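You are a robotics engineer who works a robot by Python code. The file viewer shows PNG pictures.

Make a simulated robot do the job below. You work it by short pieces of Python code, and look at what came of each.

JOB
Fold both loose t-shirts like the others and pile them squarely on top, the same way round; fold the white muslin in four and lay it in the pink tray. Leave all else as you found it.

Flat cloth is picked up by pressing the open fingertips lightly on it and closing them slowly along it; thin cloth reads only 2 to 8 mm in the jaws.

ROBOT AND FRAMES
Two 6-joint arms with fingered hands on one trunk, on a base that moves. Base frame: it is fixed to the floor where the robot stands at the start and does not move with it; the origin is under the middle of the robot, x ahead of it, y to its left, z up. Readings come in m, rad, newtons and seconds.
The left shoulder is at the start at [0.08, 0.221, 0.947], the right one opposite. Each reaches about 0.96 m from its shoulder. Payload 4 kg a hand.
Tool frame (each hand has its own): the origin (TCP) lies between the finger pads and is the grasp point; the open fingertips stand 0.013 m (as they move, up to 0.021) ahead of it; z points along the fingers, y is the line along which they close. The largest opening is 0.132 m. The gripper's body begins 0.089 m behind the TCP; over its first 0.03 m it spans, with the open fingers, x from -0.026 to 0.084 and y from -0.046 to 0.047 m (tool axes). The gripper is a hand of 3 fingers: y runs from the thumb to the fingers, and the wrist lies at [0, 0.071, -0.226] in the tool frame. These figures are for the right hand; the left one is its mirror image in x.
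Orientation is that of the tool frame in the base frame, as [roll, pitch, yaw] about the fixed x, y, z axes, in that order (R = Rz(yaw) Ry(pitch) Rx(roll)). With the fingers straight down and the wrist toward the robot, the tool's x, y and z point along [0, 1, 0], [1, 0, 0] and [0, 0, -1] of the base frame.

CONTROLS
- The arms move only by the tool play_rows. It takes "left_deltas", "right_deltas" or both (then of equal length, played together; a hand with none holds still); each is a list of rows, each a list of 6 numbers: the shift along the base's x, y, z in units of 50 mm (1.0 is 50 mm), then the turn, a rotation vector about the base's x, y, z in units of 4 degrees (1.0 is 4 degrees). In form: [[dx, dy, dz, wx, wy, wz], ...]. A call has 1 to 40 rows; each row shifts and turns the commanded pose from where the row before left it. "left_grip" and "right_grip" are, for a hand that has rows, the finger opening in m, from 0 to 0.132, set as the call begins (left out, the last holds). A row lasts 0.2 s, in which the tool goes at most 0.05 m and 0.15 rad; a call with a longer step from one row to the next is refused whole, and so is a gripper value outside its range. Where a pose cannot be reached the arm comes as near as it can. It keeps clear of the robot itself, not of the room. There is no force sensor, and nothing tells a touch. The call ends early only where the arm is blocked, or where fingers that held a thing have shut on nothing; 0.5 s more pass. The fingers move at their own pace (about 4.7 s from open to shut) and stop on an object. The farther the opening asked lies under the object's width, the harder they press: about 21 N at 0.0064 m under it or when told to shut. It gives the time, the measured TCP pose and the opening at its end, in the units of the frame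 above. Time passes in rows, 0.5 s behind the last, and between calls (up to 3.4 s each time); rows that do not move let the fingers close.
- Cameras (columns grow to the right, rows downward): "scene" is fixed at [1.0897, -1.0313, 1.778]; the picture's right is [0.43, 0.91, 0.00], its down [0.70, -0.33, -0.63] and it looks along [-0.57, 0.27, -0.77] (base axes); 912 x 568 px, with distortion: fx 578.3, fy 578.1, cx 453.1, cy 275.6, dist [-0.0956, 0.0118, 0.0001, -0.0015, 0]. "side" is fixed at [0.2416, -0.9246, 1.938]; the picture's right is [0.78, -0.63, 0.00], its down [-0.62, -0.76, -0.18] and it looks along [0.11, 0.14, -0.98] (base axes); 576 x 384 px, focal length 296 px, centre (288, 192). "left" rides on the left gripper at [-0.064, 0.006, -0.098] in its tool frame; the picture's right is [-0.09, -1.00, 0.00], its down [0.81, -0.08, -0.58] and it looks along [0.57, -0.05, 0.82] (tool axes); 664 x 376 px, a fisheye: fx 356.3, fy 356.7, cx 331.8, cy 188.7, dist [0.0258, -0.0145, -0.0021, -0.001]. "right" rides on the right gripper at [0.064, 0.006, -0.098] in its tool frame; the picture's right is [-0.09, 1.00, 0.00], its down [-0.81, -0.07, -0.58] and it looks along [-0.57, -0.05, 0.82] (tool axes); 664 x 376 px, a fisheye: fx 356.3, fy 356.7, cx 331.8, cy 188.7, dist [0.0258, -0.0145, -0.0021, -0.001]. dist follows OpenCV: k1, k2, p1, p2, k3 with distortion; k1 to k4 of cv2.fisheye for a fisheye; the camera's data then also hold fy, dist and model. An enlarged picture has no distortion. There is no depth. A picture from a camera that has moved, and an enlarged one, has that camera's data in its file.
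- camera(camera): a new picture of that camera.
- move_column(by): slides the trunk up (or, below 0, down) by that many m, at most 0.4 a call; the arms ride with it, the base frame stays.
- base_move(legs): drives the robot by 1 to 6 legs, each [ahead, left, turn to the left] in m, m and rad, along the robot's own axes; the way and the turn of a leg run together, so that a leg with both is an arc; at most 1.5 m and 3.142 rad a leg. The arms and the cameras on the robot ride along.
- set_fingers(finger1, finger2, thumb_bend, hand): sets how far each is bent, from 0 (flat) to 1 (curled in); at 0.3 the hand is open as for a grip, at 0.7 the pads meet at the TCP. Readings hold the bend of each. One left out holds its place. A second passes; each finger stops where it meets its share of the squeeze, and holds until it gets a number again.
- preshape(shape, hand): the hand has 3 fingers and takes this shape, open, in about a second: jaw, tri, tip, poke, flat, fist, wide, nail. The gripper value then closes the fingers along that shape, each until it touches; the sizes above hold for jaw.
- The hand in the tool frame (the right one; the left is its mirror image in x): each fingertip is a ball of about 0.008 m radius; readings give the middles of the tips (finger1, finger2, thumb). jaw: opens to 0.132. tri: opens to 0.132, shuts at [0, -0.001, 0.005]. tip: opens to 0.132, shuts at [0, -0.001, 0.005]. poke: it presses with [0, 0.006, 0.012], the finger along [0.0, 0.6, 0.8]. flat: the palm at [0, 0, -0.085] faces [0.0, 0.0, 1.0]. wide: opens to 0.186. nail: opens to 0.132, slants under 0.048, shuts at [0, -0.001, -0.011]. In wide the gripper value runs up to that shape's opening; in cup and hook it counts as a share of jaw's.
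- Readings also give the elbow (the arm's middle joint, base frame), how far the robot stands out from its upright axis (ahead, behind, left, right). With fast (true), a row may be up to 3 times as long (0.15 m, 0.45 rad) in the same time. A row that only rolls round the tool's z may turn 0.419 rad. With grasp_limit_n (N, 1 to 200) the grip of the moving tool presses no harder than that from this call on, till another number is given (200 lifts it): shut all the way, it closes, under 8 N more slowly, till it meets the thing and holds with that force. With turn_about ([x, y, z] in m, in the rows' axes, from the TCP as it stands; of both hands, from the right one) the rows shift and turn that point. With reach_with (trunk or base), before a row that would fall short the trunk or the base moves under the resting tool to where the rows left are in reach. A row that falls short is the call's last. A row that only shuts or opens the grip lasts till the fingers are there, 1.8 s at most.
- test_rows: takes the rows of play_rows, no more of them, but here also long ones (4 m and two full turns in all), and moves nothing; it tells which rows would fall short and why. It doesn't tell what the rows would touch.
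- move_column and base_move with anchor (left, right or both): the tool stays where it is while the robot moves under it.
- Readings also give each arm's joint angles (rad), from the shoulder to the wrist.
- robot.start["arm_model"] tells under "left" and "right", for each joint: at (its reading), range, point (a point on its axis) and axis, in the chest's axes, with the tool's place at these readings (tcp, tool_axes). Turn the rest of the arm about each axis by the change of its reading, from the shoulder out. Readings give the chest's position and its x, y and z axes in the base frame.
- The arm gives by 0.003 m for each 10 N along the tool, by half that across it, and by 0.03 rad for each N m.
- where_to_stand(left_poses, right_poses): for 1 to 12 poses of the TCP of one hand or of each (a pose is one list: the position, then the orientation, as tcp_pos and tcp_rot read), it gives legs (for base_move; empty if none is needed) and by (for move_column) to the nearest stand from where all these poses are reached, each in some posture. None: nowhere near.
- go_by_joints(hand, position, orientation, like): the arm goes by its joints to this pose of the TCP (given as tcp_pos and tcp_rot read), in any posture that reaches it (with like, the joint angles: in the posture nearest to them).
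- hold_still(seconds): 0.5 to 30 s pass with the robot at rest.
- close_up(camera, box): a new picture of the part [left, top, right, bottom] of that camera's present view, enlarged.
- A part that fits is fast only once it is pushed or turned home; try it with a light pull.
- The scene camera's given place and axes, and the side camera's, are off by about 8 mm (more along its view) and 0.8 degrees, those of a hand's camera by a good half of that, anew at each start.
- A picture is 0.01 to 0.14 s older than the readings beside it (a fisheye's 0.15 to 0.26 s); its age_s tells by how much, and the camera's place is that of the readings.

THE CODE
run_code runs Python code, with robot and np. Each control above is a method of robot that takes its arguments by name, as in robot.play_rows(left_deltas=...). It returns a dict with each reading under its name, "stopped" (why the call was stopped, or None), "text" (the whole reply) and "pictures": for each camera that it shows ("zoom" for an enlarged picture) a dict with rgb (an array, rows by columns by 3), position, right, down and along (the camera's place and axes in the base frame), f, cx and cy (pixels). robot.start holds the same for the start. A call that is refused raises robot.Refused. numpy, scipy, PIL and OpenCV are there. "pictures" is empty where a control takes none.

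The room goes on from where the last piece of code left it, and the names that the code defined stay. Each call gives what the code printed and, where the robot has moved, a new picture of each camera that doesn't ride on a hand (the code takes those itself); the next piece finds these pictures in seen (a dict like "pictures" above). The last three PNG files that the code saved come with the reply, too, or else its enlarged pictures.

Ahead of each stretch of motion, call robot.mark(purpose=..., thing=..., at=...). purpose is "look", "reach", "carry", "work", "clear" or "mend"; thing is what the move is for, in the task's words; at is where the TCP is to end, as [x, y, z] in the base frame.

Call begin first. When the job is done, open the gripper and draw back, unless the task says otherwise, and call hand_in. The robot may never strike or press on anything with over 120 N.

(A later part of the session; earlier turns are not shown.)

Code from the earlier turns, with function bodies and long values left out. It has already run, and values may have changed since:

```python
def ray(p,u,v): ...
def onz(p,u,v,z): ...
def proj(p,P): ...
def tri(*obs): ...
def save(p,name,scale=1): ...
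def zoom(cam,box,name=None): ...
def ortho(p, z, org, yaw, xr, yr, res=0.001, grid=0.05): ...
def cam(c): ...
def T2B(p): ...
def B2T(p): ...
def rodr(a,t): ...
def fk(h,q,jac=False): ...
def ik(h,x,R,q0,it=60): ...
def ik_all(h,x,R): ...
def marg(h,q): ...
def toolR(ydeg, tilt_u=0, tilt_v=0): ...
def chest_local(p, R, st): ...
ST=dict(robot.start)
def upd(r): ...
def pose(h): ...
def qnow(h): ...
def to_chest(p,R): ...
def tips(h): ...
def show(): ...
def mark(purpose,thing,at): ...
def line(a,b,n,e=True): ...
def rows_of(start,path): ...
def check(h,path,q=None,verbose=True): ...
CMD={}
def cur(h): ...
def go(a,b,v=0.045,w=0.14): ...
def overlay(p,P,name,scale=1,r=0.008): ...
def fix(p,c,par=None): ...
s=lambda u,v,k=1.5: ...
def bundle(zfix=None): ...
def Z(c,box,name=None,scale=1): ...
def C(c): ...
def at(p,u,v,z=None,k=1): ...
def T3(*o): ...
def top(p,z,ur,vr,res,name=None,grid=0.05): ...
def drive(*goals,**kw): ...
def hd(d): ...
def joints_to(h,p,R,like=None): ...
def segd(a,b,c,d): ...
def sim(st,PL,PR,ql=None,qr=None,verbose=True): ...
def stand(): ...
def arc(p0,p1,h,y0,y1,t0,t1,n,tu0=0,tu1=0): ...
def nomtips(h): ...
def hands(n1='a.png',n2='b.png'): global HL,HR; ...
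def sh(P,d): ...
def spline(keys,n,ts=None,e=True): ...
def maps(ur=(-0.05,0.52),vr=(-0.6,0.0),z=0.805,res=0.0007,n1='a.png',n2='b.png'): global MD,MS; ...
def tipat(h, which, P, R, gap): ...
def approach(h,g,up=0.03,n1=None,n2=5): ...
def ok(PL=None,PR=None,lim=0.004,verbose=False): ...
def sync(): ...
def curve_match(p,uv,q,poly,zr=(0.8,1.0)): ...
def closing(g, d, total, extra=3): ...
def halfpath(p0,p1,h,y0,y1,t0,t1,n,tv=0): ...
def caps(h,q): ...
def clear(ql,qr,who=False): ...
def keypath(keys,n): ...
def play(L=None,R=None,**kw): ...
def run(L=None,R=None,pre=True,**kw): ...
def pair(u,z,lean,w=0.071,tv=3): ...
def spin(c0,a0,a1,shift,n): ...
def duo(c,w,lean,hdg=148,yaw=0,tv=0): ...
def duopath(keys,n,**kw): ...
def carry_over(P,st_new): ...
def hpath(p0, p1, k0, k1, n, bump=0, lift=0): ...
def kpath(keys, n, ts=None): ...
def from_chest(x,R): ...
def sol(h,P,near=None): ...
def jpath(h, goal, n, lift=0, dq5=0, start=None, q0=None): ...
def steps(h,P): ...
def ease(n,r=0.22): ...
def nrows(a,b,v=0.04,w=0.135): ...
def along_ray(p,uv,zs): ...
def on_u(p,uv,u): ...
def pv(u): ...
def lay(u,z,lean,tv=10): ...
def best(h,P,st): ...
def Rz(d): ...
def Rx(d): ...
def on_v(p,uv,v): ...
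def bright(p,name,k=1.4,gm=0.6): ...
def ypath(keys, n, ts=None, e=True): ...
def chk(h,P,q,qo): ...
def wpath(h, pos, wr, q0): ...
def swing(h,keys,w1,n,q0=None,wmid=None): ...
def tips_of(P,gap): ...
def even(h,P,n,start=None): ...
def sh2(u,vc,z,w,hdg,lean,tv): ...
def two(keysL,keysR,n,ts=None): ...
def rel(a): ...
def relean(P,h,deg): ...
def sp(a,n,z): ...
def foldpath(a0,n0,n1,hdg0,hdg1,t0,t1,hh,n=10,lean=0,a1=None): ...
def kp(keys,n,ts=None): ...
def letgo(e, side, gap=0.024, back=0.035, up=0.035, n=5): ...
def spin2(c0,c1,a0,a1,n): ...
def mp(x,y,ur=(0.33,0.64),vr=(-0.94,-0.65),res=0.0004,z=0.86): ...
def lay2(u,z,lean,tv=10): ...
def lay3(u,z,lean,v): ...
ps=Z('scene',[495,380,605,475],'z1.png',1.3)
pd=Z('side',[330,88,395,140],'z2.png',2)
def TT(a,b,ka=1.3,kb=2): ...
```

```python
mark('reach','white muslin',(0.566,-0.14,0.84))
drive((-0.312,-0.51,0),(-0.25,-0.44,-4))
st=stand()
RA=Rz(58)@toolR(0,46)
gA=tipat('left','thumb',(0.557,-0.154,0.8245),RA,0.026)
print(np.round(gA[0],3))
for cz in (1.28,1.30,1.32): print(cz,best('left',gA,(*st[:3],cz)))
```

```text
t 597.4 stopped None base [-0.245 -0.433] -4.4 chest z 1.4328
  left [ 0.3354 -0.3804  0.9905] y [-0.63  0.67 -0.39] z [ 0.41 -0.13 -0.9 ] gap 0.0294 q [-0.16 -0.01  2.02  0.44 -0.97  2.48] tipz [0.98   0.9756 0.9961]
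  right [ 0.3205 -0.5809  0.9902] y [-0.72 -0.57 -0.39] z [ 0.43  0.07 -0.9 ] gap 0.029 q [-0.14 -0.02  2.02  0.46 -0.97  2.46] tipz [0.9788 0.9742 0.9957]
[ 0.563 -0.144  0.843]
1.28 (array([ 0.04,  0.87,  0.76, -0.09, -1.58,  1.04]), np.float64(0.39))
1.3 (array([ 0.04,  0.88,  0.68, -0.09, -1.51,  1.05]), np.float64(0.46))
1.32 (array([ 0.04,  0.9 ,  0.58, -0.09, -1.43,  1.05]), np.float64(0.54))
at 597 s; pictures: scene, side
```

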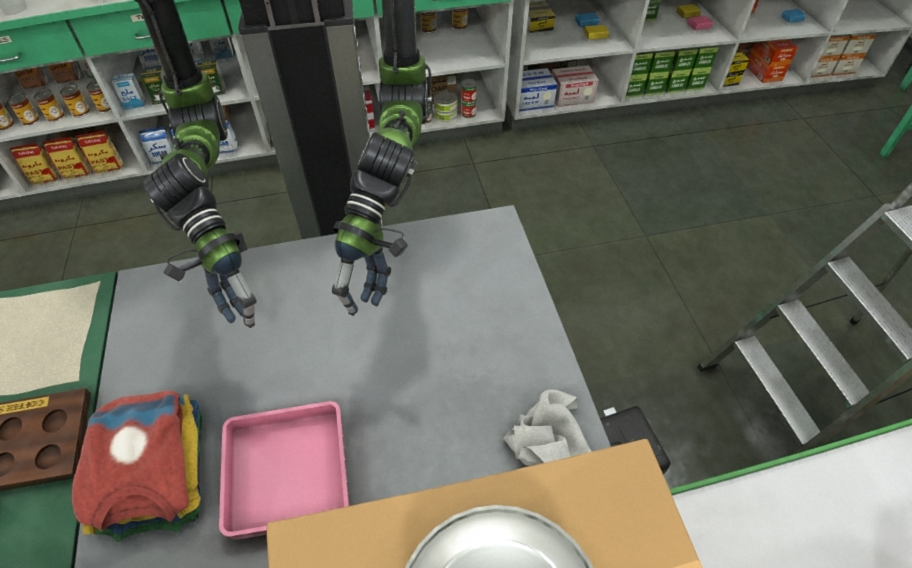

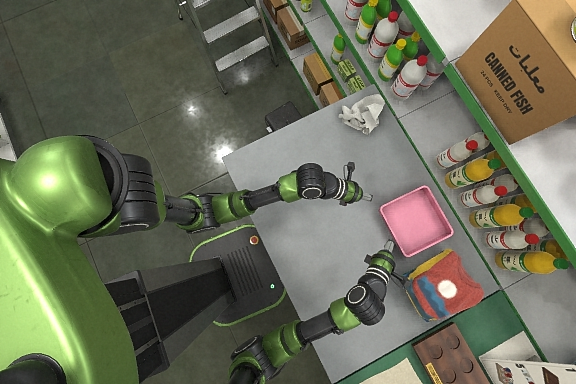

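```python
dz=stand()[3]-1.32
pre=sh(gA,-hd(58)*0.045+[0,0,0.02+dz])
P=even('left',jpath('left',pre,30,lift=0.01),22)
print(steps('left',P),np.round([p[0] for p in P[::4]],3))
run(L=P,lg=0.028)
r=upd(robot.move_column(by=-dz));CMD.clear();show()
ps=Z('scene',[440,370,600,490],'z1.png',1.2)
pd=Z('side',[320,85,410,165],'z2.png',1.6)
pl=C('left');save(pl,'h.png',2)
```

```text
(np.float64(0.02), np.float64(0.099)) [[ 0.338 -0.378  0.989]
 [ 0.38  -0.345  0.966]
 [ 0.435 -0.296  0.951]
 [ 0.483 -0.25   0.953]
 [ 0.521 -0.209  0.964]
 [ 0.539 -0.183  0.975]]
t 602.7 stopped None base [-0.245 -0.433] -4.4 chest z 1.4328
  left [ 0.5409 -0.1804  0.9748] y [0.37 0.59 0.72] z [ 0.38  0.61 -0.7 ] gap 0.0294 q [-0.01  0.78  0.88 -0.09 -1.61  1.09] tipz [0.987  0.9876 0.955 ]
  right [ 0.3221 -0.5801  0.9898] y [-0.72 -0.57 -0.39] z [ 0.43  0.07 -0.9 ] gap 0.029 q [-0.14 -0.02  2.02  0.46 -0.97  2.46] tipz [0.9785 0.9738 0.9953]
t 604.7 stopped None base [-0.245 -0.433] -4.4 chest z 1.3196
  left [ 0.5405 -0.1801  0.8632] y [0.37 0.59 0.72] z [ 0.38  0.61 -0.7 ] gap 0.0294 q [-0.01  0.78  0.88 -0.09 -1.62  1.09] tipz [0.8755 0.876  0.8434]
  right [ 0.3215 -0.5798  0.878 ] y [-0.72 -0.57 -0.39] z [ 0.43  0.07 -0.9 ] gap 0.029 q [-0.14 -0.02  2.02  0.46 -0.98  2.46] tipz [0.8667 0.862  0.8835]
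at 605 s; pictures: scene, side, z1.png, z2.png, h.png
```

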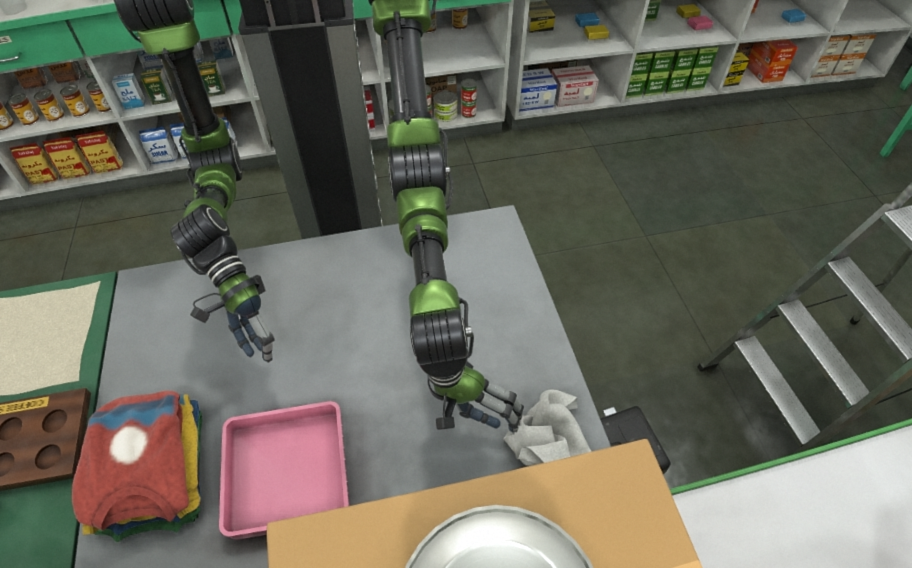

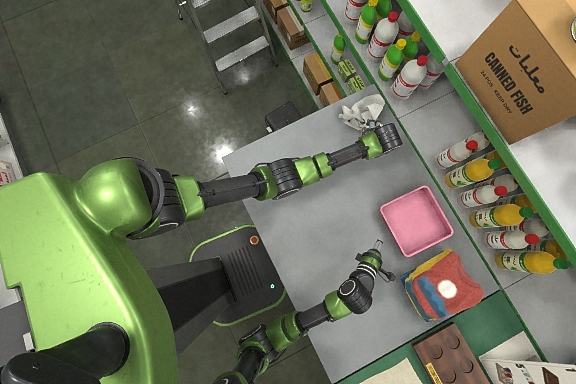

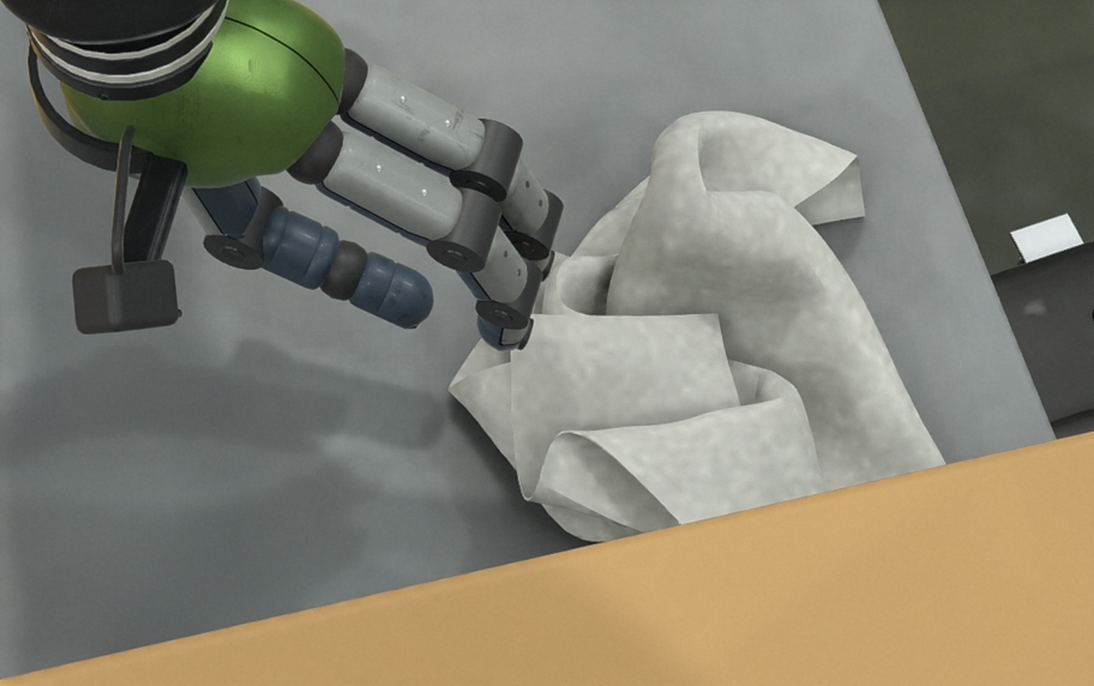

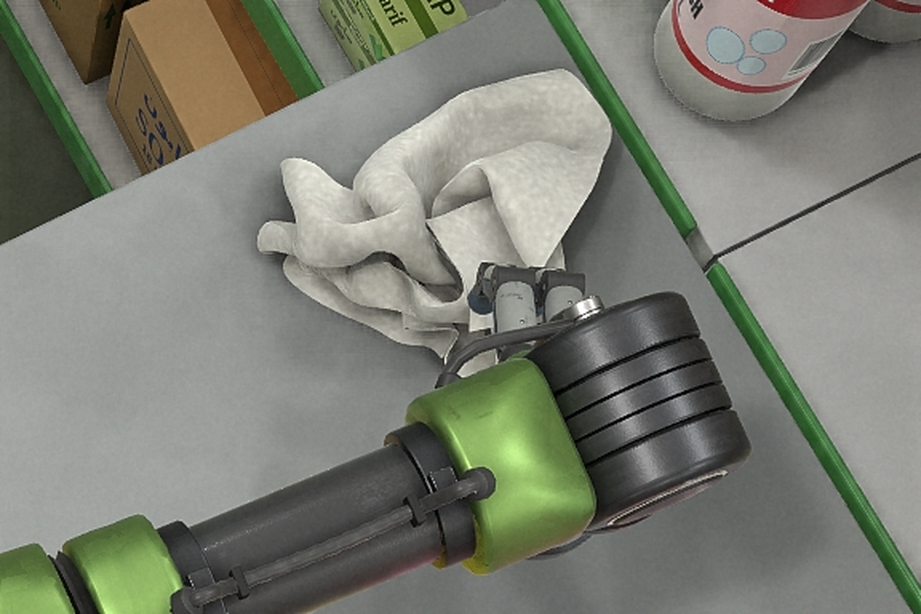

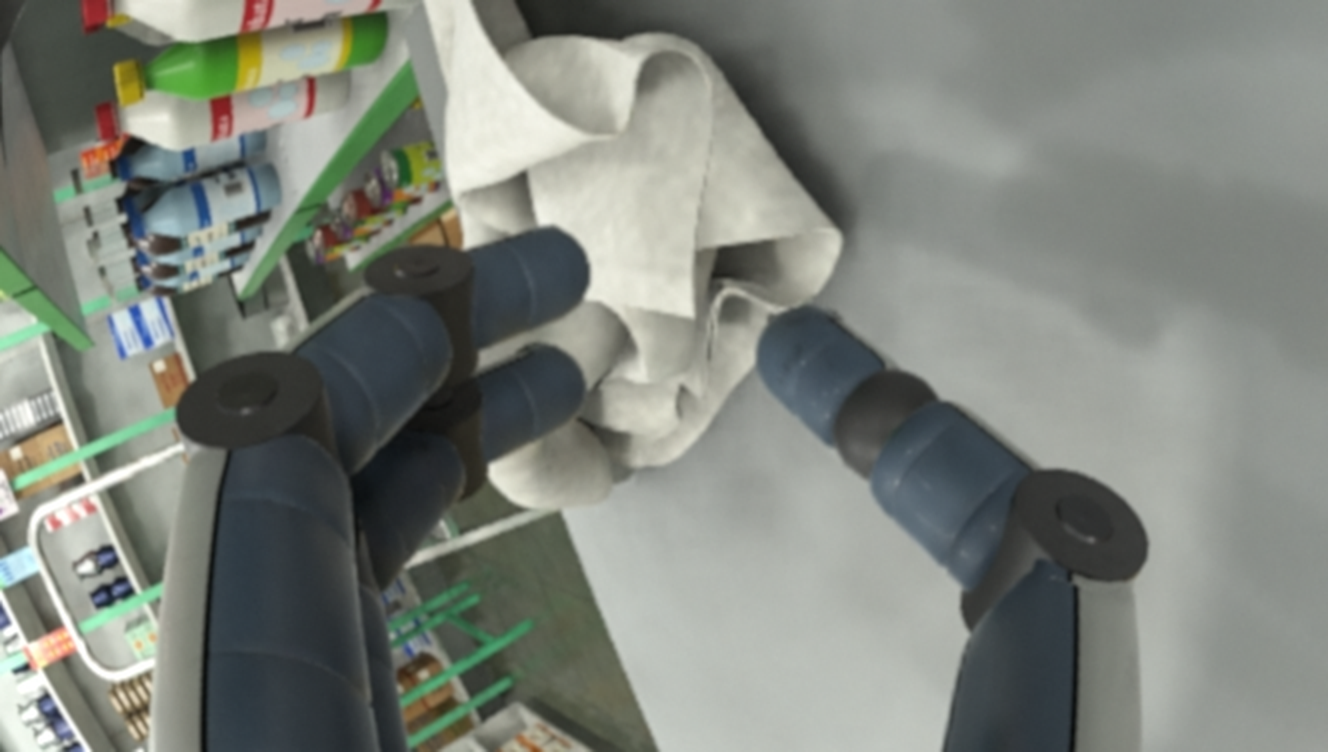

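```python
ps0=Z('scene',[495,380,605,475])
pz=Z('left',[270,60,450,220],'h.png',1.5)
def TL(a,b): return T3((ps0,*s(*a,1.3)),(pl,*s(*b,2)))
print('A',TL((313,351),(695,317)))
print('B3',TL((231,455),(838,236)))
print('edge low',TL((315,420),(715,247)))
print('A3',TL((340,605),(690,52)))
print('B2',TL((298,368),(722,282)))
print(np.round(tips('left'),4))
```

```text
A (array([ 0.5432, -0.1626,  0.8388]), 0.0016)
B3 (array([ 0.5507, -0.1815,  0.8083]), 0.0024)
edge low (array([ 0.5555, -0.1647,  0.8292]), 0.0017)
A3 (array([ 0.5965, -0.1699,  0.8236]), 0.0017)
B2 (array([ 0.5466, -0.1668,  0.8339]), 0.0004)
[[ 0.5598 -0.1704  0.8755]
 [ 0.5403 -0.1581  0.876 ]
 [ 0.5326 -0.1914  0.8434]]
at 605 s; pictures: h.png
```

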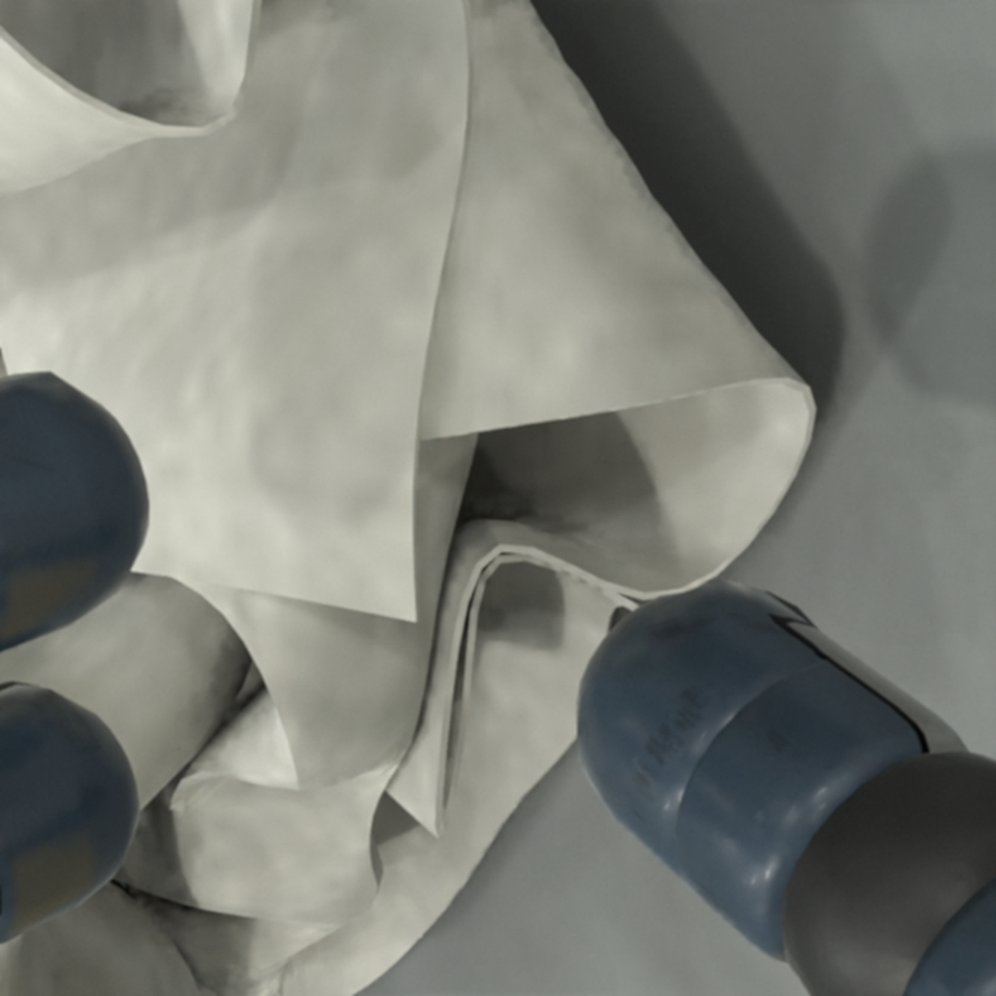

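```python
g0=tipat('left','thumb',(0.545,-0.181,0.8305),RA,0.029)
g1=tipat('left','thumb',(0.550,-0.170,0.8272),RA,0.029)
gA=tipat('left','thumb',(0.555,-0.158,0.8275),RA,0.029)
P=spline([cur('left'),g0,g1,gA],9)
run(L=P)
print(np.round(tips('left'),4))
ps=Z('scene',[440,370,600,490],'z1.png',1.2)
pz=Z('left',[250,80,450,260],'h.png',1.3)
```

```text
t 606.8 stopped None base [-0.245 -0.433] -4.4 chest z 1.3196
  left [ 0.5628 -0.1471  0.846 ] y [0.37 0.59 0.72] z [ 0.38  0.61 -0.7 ] gap 0.0294 q [ 0.04  0.88  0.64 -0.09 -1.46  1.05] tipz [0.8584 0.8588 0.8262]
  right [ 0.3216 -0.5798  0.8772] y [-0.72 -0.57 -0.39] z [ 0.43  0.07 -0.9 ] gap 0.029 q [-0.14 -0.02  2.02  0.46 -0.98  2.46] tipz [0.8659 0.8612 0.8827]
[[ 0.5821 -0.1374  0.8584]
 [ 0.5626 -0.125   0.8588]
 [ 0.5551 -0.1585  0.8262]]
at 607 s; pictures: scene, side, z1.png, h.png
```

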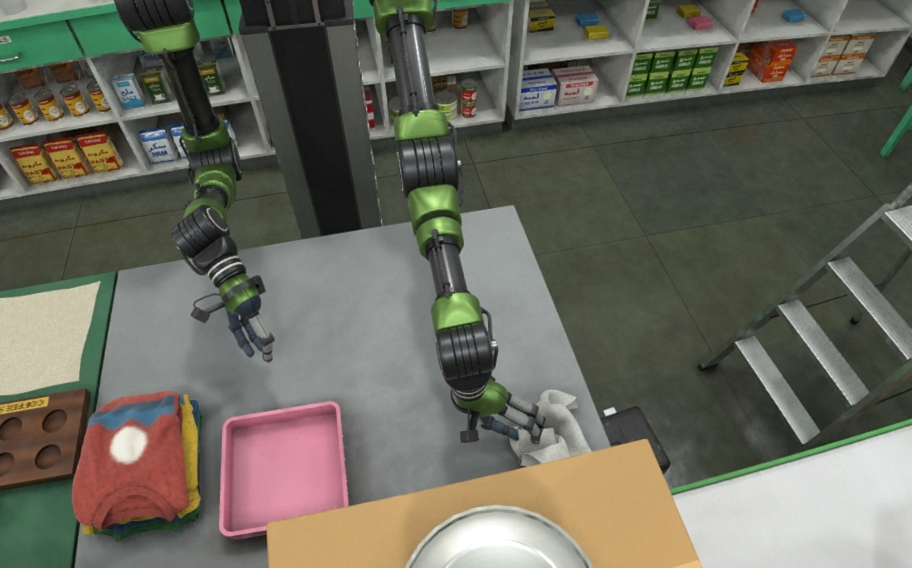

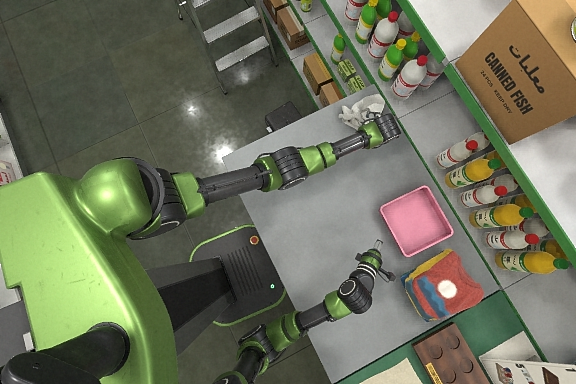

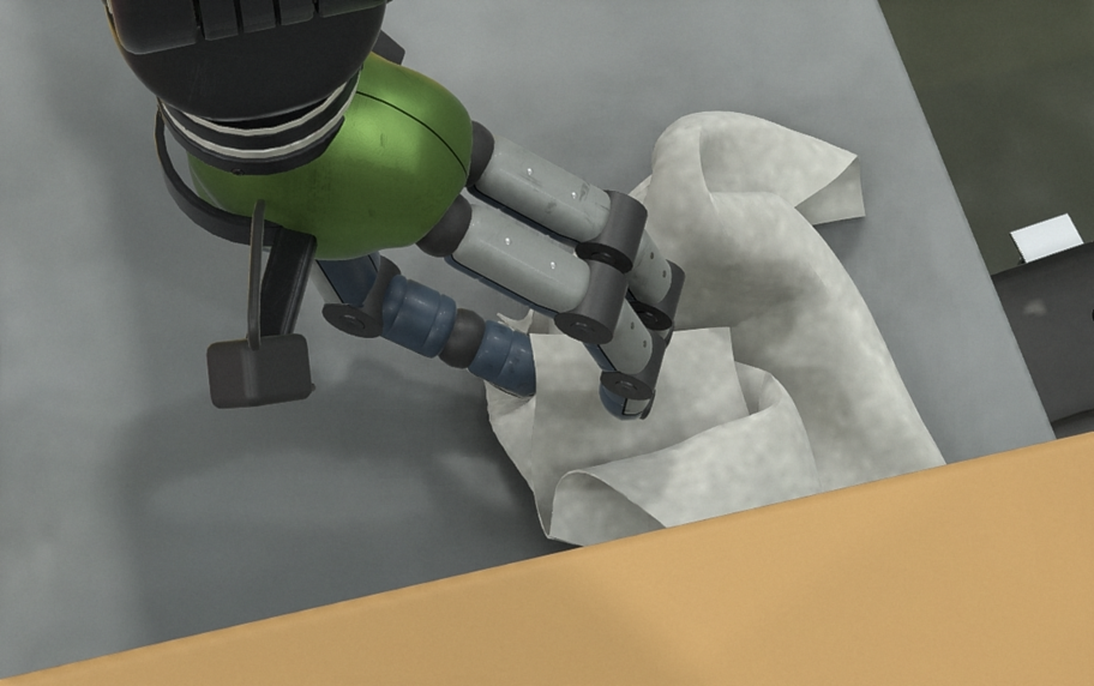

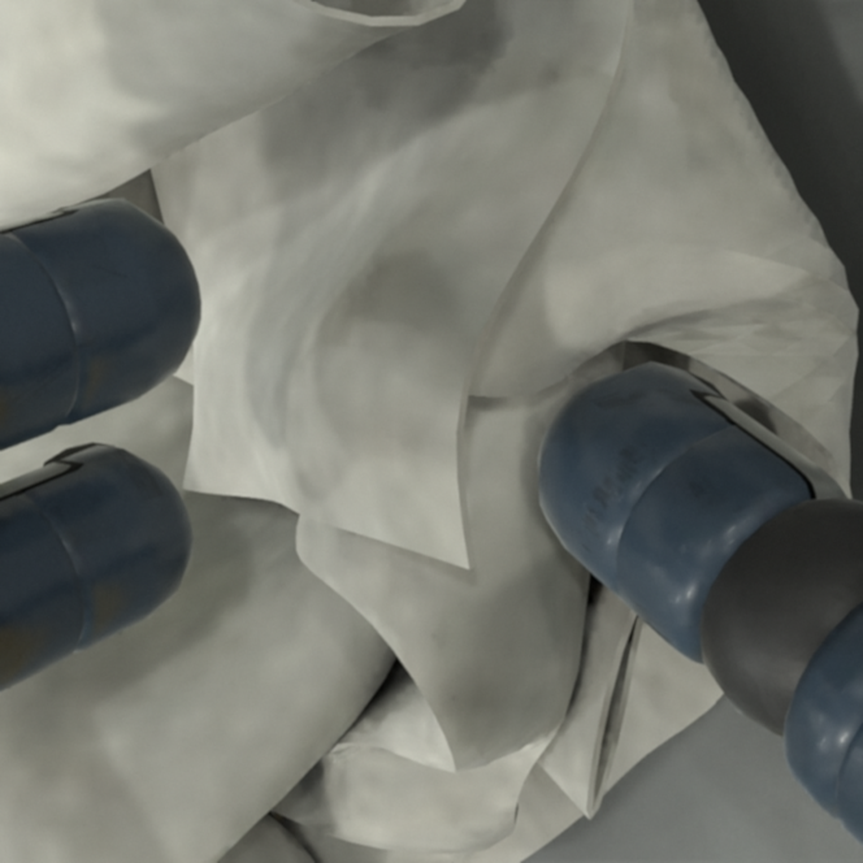

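```python
A,e=T3((ps,*s(530,334,1.2)),(pz,*s(468,568,1.3)));print(A,e)
print(T3((ps,*s(536,395,1.2)),(pz,*s(470,380,1.3))),T3((ps,*s(731,327,1.2)),(pz,*s(186,488,1.3))))
p,R=pose('left');print('in tool',np.round(R.T@(A-p),4),ST['left_fingertips'])
```

```text
[ 0.5565 -0.1608  0.8499] 0.0008
(array([ 0.5714, -0.1627,  0.8448]), 0.0031) (array([ 0.5593, -0.0936,  0.8282]), 0.001)
in tool [-0.0019 -0.0076 -0.0135] [[-0.0112, 0.0217, 0.0047], [0.0119, 0.0221, 0.0044], [0.0006, -0.0238, 0.0039]]
at 607 s; pictures: none, as the robot has not moved
```

```python
g=cur('left')
g2=sh(g,(0.001,0.0,0.002))
run(L=line(g,g2,3)+[g2]*4,lg=0,quiet=True)
mark('carry','white muslin',(0.3,-0.25,1.28))
P=spline([g2,sh(g2,(-0.005,-0.008,0.03)),sh(g2,(-0.025,-0.025,0.10))],9)
run(L=P)
ps=Z('scene',[440,330,610,480],'z1.png',1.2)
pz=C('left');save(pz,'h.png',2)
```

```text
t 613.0 stopped None base [-0.245 -0.433] -4.4 chest z 1.3196
  left [ 0.5379 -0.1722  0.9485] y [0.36 0.59 0.72] z [ 0.38  0.61 -0.69] gap 0.0 q [-0.    0.79  1.1  -0.1  -1.84  1.06] tipz [0.9477 0.9483 0.9402]
  right [ 0.3216 -0.5798  0.8771] y [-0.72 -0.57 -0.39] z [ 0.43  0.07 -0.9 ] gap 0.029 q [-0.14 -0.02  2.02  0.46 -0.98  2.46] tipz [0.8658 0.8611 0.8826]
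at 614 s; pictures: scene, side, z1.png, h.png
```

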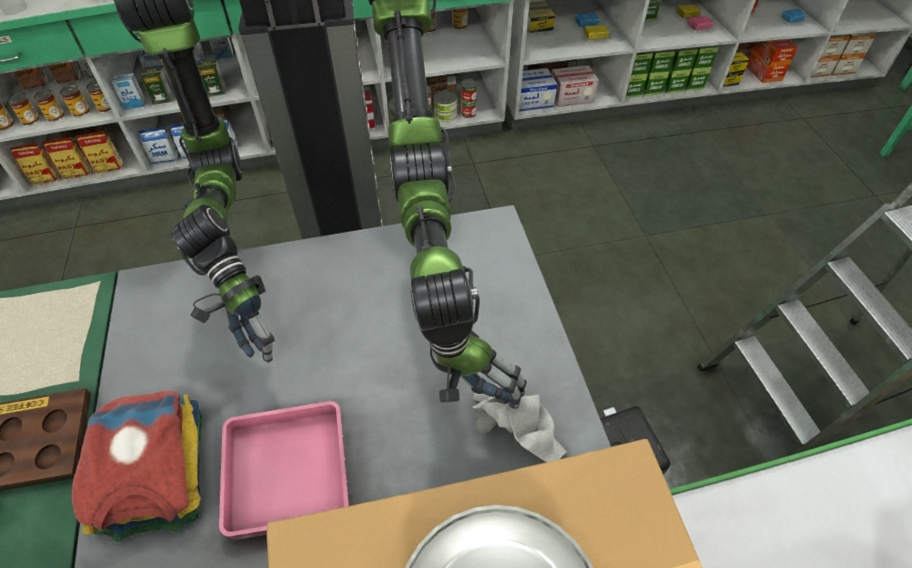

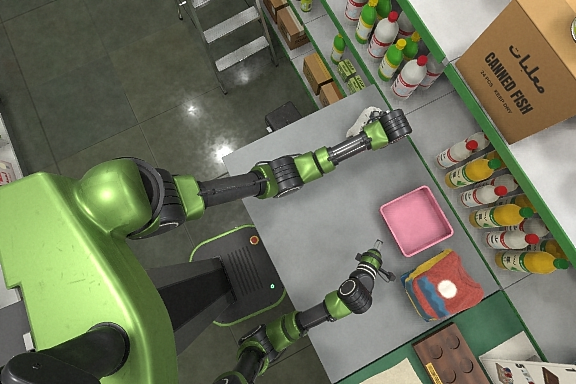

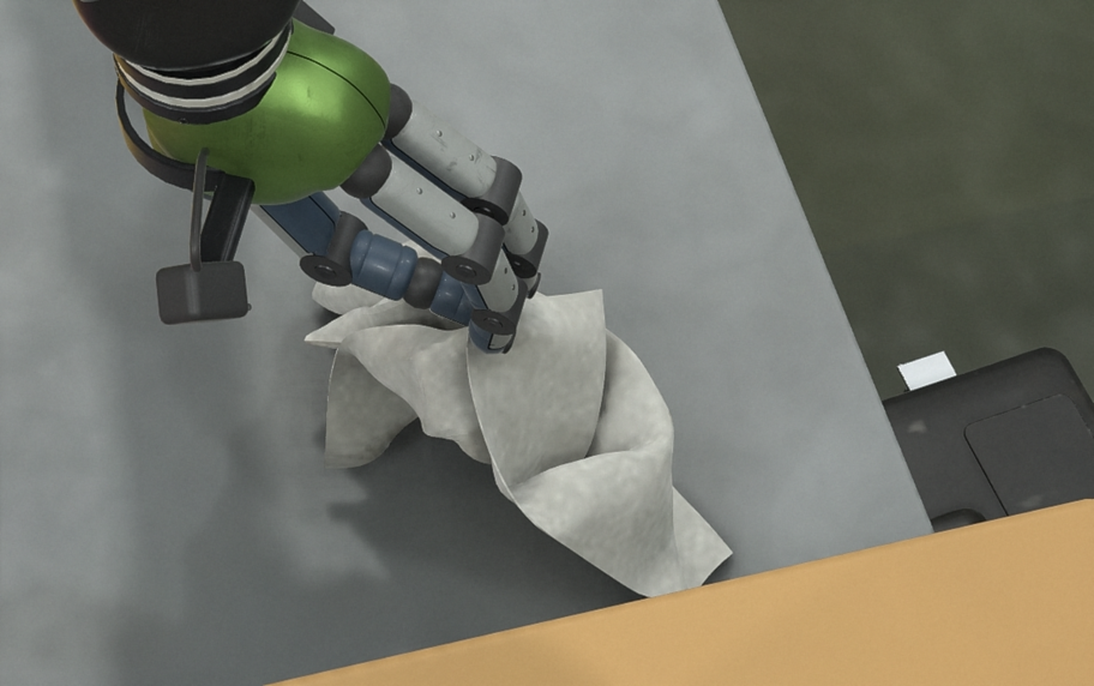

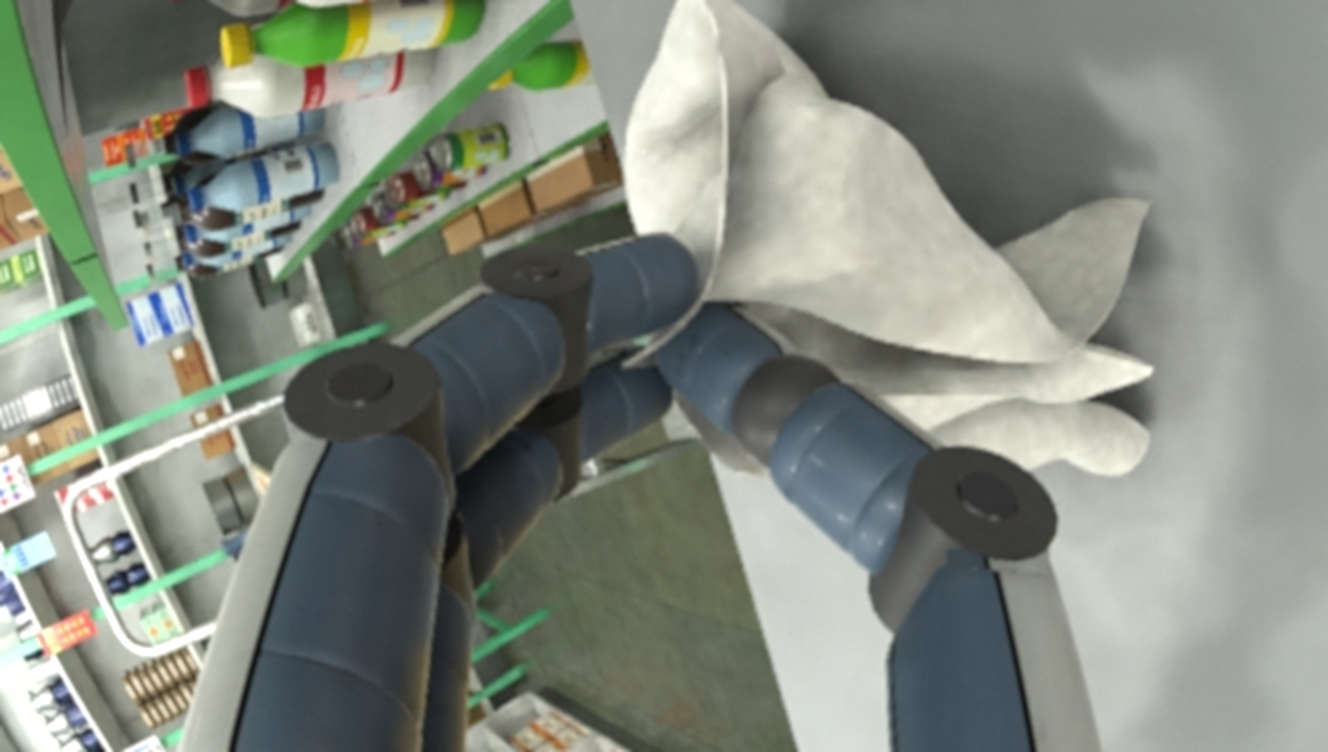

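```python
r=upd(robot.move_column(by=0.20));CMD.clear();show()
goal=(np.array([0.33,-0.33,1.25]),Rz(-20)@toolR(135,50))
print(best('left',goal,stand()))
P=even('left',jpath('left',goal,30),24)
print(steps('left',P),np.round([p[0] for p in P[::4]],3),ok(P,None,verbose=True))
ps=Z('scene',[420,290,620,470],'z1.png',1.2)
pz=C('left');save(pz,'h.png',2)
```

```text
t 620.1 stopped None base [-0.245 -0.433] -4.4 chest z 1.5205
  left [ 0.5376 -0.1723  1.1477] y [0.36 0.59 0.72] z [ 0.38  0.61 -0.69] gap 0.0 q [-0.    0.79  1.1  -0.1  -1.84  1.06] tipz [1.1469 1.1475 1.1394]
  right [ 0.3218 -0.5798  1.0757] y [-0.72 -0.57 -0.39] z [ 0.43  0.07 -0.9 ] gap 0.029 q [-0.14 -0.02  2.02  0.46 -0.97  2.46] tipz [1.0644 1.0597 1.0812]
(array([ 0.09, -0.01,  2.35,  0.92, -1.19,  1.95]), np.float64(0.21))
left [-0.   -0.01  1.1  -0.09 -1.82  1.08] [ 0.1   0.79  2.35  0.92 -1.19  1.95]
clear 0.204
(np.float64(0.02), np.float64(0.093)) [[ 0.537 -0.173  1.147]
 [ 0.527 -0.191  1.134]
 [ 0.499 -0.222  1.132]
 [ 0.455 -0.258  1.153]
 [ 0.398 -0.295  1.194]
 [ 0.346 -0.323  1.237]] True
at 622 s; pictures: scene, side, z1.png, h.png
```

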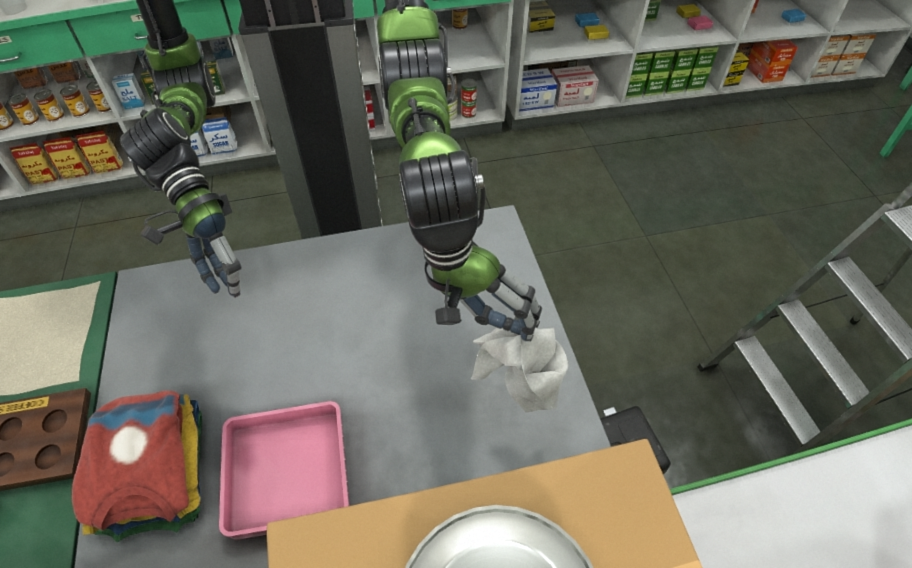

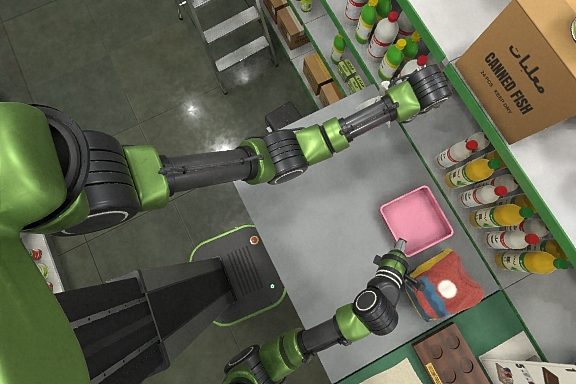

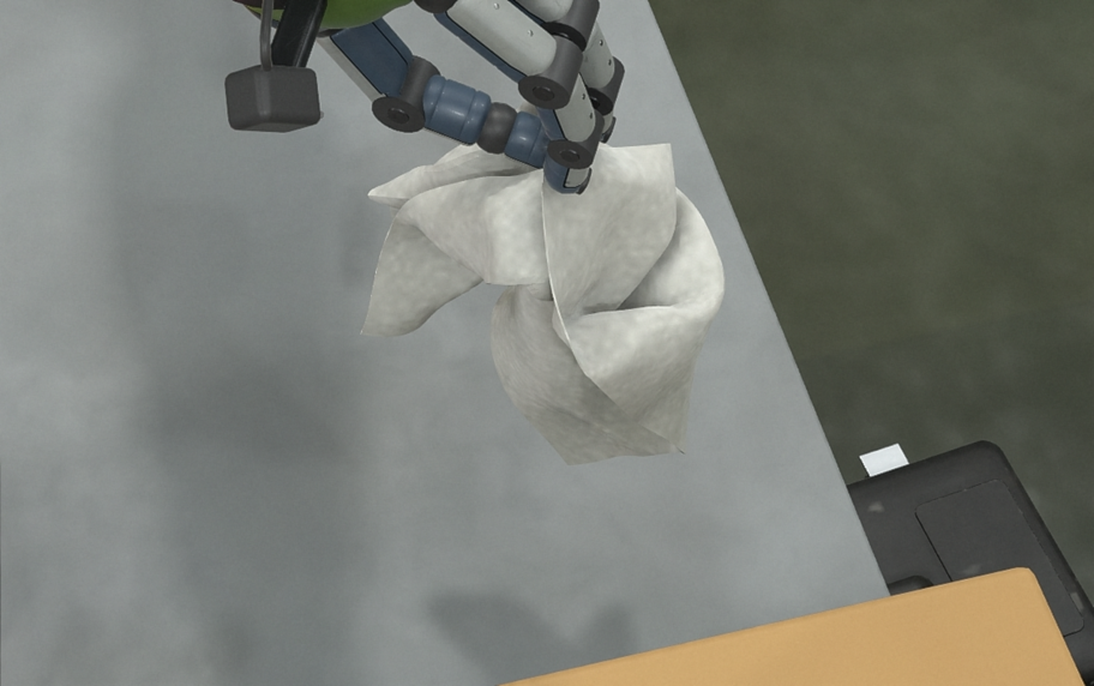

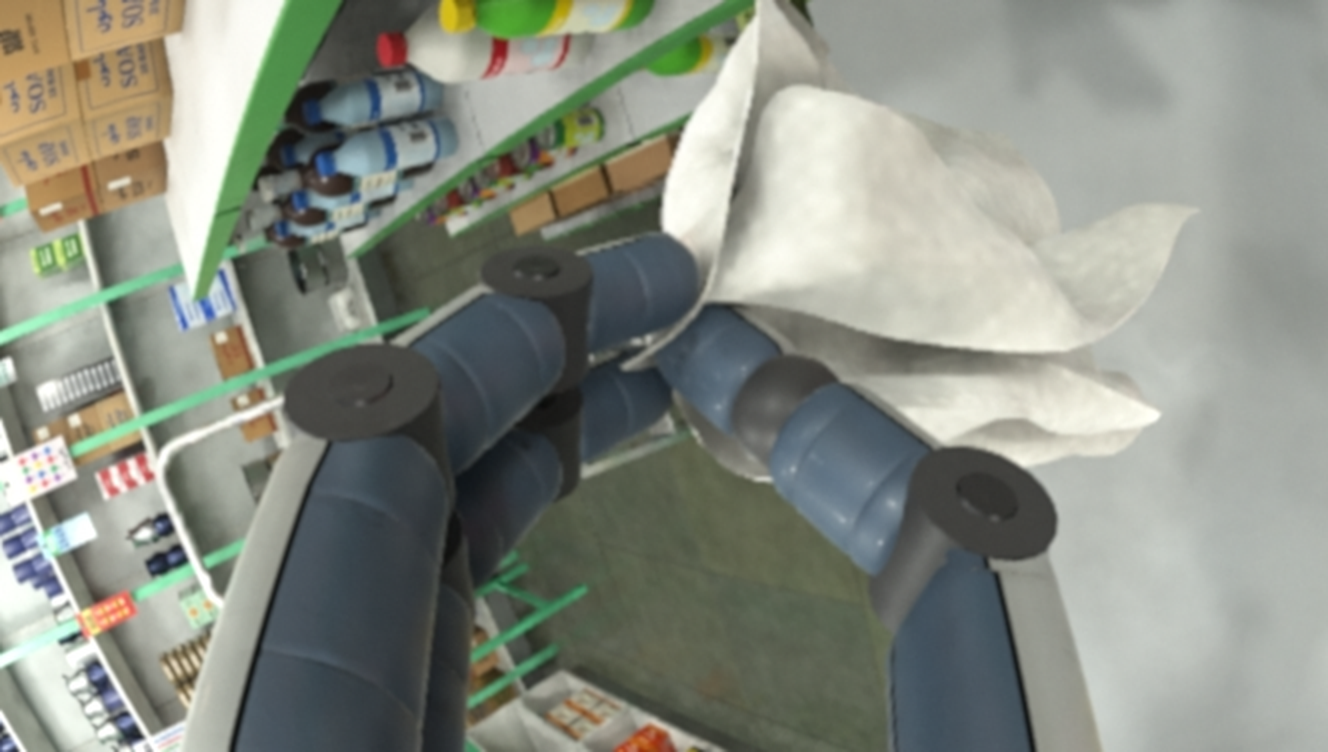

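```python
pl=pz
ps=Z('scene',[455,315,585,425],'z1.png',1.3)
pz=Z('left',[480,50,640,260],'h.png',1.2)
prr=C('right');save(prr,'h2.png',2)
```

```text
at 622 s; pictures: z1.png, h.png, h2.png
```

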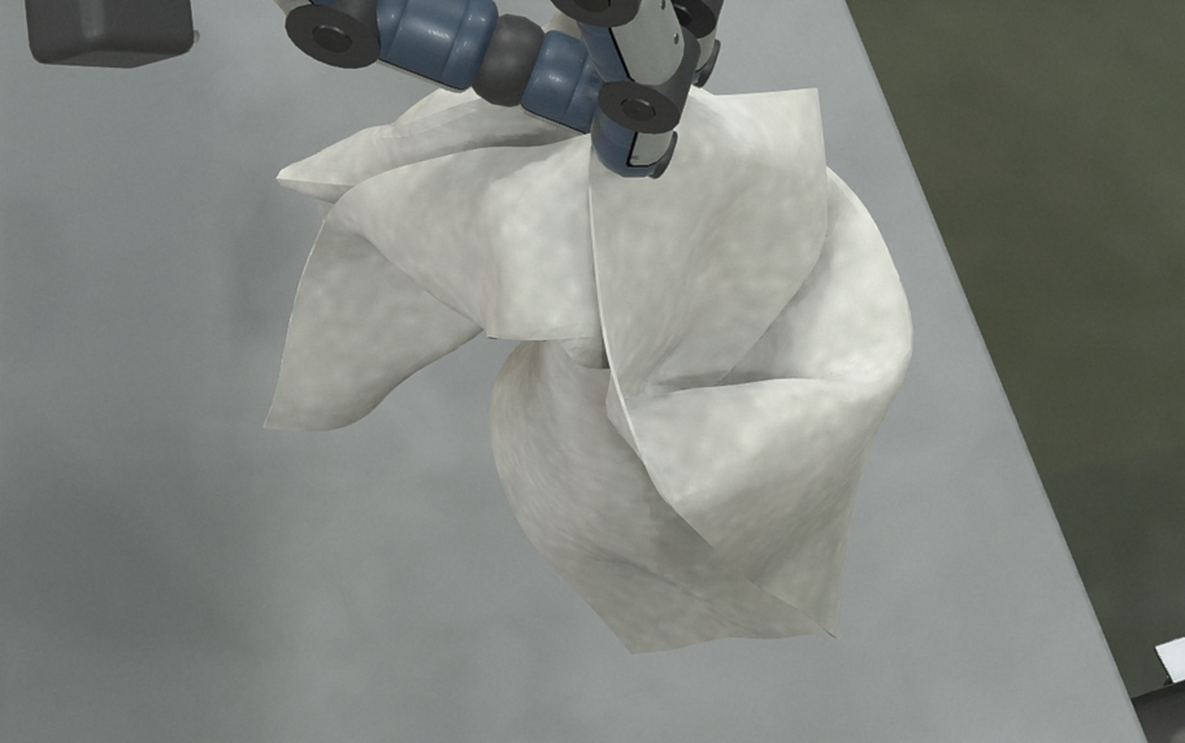

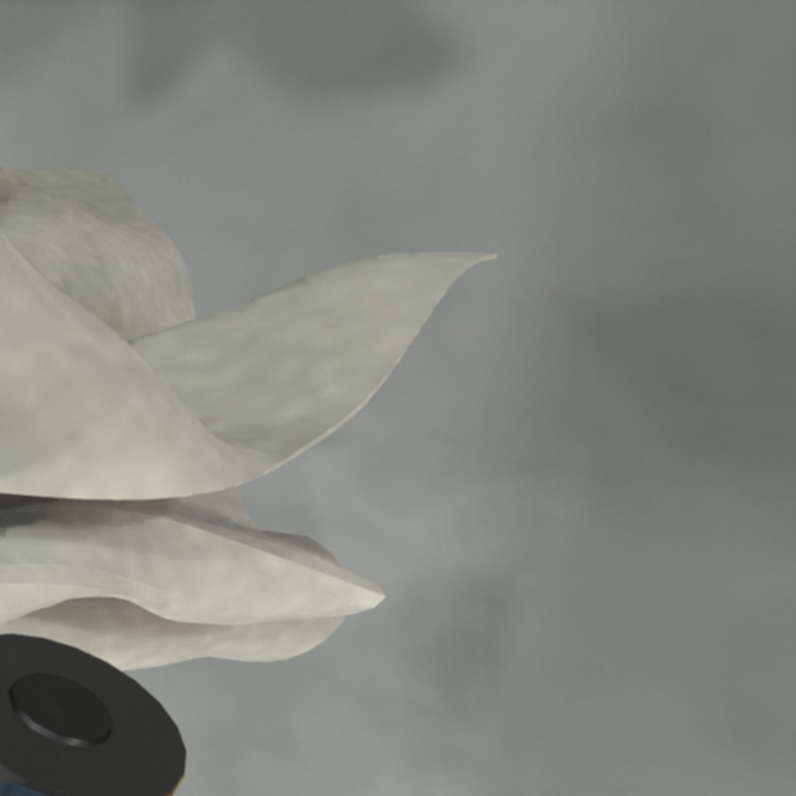

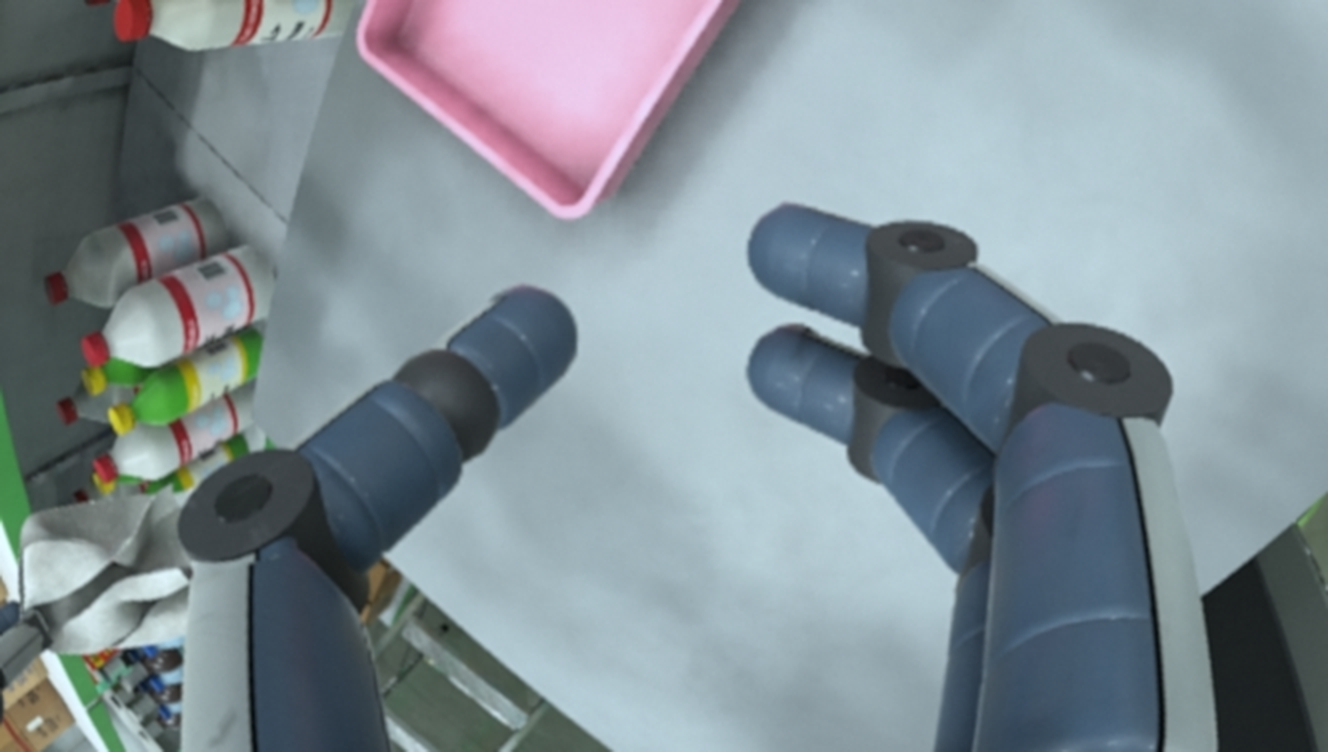

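```python
B,e=T3((ps,*s(263,428,1.3)),(pz,*s(497,257,1.2)));print(B,e)
e1=[s(*x,1.2) for x in ((497,257),(470,268),(440,300),(400,360),(360,410),(300,450),(250,480),(180,497),(80,498),(0,493))]
e2=[s(*x,1.2) for x in ((497,257),(440,252),(370,258),(300,280),(240,305),(190,322),(130,342))]
for uv in ((275,385),(290,325),(305,270),(330,215)): print('e1',curve_match(ps,s(*uv,1.3),pz,e1,(0.95,1.16)))
for uv in ((310,430),(360,420),(410,378),(470,337)): print('e2',curve_match(ps,s(*uv,1.3),pz,e2,(0.95,1.16)))
print(T3((ps,*s(277,178,1.3)),(pz,*s(385,597,1.2))))
```

```text
[ 0.5284 -0.2389  1.0109] 0.0014
e1 (array([ 0.5313, -0.2388,  1.0353]), np.float64(0.1))
e1 (array([ 0.5273, -0.2349,  1.0532]), np.float64(0.2))
e1 (array([ 0.5203, -0.2302,  1.0632]), np.float64(0.1))
e1 (array([ 0.5176, -0.2245,  1.0795]), np.float64(0.1))
e2 (array([ 0.5312, -0.2301,  1.0111]), np.float64(0.3))
e2 (array([ 0.5321, -0.2187,  1.0126]), np.float64(0.3))
e2 (array([ 0.5309, -0.2075,  1.0253]), np.float64(0.4))
e2 (array([ 0.5297, -0.194 ,  1.0363]), np.float64(0.2))
(array([ 0.4836, -0.2257,  1.0426]), 0.0013)
at 622 s; pictures: none, as the robot has not moved
```

```python
st=stand();res=[]
off=np.array([0.530,-0.229,1.025])-pose('left')[0]
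for psi in (0,-15,-30,-45):
  for lean in (46,58):
    for u in (0.36,0.42,0.48):
      for v in (-0.28,-0.36):
        for z in (1.18,1.25):
          Lp=(np.array([u,v,z]),Rz(58+psi)@toolR(0,lean))
          ql,el=ik('left',*chest_local(*Lp,st),qnow('left'))
          if el>1e-3: continue
          Rp=(Lp[0]+Rz(psi)@off,Rz(psi)@Rx(75)@toolR(-172))
          b=best('right',Rp,st)
          if b is None: continue
          res.append((round(min(marg('left',ql),b[1]),2),psi,lean,u,v,z,np.round(ql,2),b[0],round(clear(ql,b[0]),3)))
res.sort(key=lambda x:-x[0])
for x in res[:14]: print(x)
```

```text
(np.float64(0.09), -45, 58, 0.48, -0.36, 1.18, array([-0.27,  0.47,  1.67, -0.18, -1.88,  0.5 ]), array([-0.44,  0.17,  1.35, -1.31, -0.28, -0.51]), np.float64(0.079))
(np.float64(0.08), -30, 58, 0.48, -0.36, 1.18, array([-0.33,  0.54,  1.56, -0.26, -1.89,  0.79]), array([-0.29,  0.25,  1.25, -1.87,  0.15,  0.01]), np.float64(0.074))
(np.float64(0.08), -45, 58, 0.48, -0.28, 1.18, array([-0.12,  0.42,  1.76, -0.13, -1.89,  0.36]), array([-0.6 ,  0.28,  1.21, -1.47, -0.43, -0.33]), np.float64(0.074))
(np.float64(0.07), 0, 58, 0.48, -0.36, 1.18, array([-0.38,  0.74,  1.2 , -0.33, -1.9 ,  1.36]), array([-0.11,  0.79,  0.33,  1.81, -0.86,  2.38]), np.float64(0.08))
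(np.float64(0.07), -15, 58, 0.48, -0.36, 1.18, array([-0.37,  0.63,  1.41, -0.31, -1.9 ,  1.07]), array([-0.18,  0.42,  1.  ,  1.61, -0.51,  2.76]), np.float64(0.073))
(np.float64(0.06), -30, 58, 0.48, -0.28, 1.18, array([-0.19,  0.47,  1.67, -0.23, -1.91,  0.65]), array([-0.45,  0.32,  1.15, -0.85, -0.02, -0.99]), np.float64(0.074))
(np.float64(0.05), -15, 58, 0.48, -0.28, 1.18, array([-0.23,  0.55,  1.54, -0.29, -1.92,  0.94]), array([-0.33,  0.47,  0.92,  1.73, -0.37,  2.65]), np.float64(0.073))
(np.float64(0.01), -45, 58, 0.42, -0.36, 1.18, array([-0.32,  0.34,  1.88, -0.2 , -1.96,  0.52]), array([-0.5 ,  0.02,  1.54, -1.26, -0.35, -0.57]), np.float64(0.075))
(np.float64(0.0), -45, 58, 0.42, -0.28, 1.18, array([-0.15,  0.29,  1.97, -0.15, -1.97,  0.38]), array([-0.67,  0.13,  1.41, -1.39, -0.51, -0.42]), np.float64(0.075))
at 622 s; pictures: none, as the robot has not moved
```

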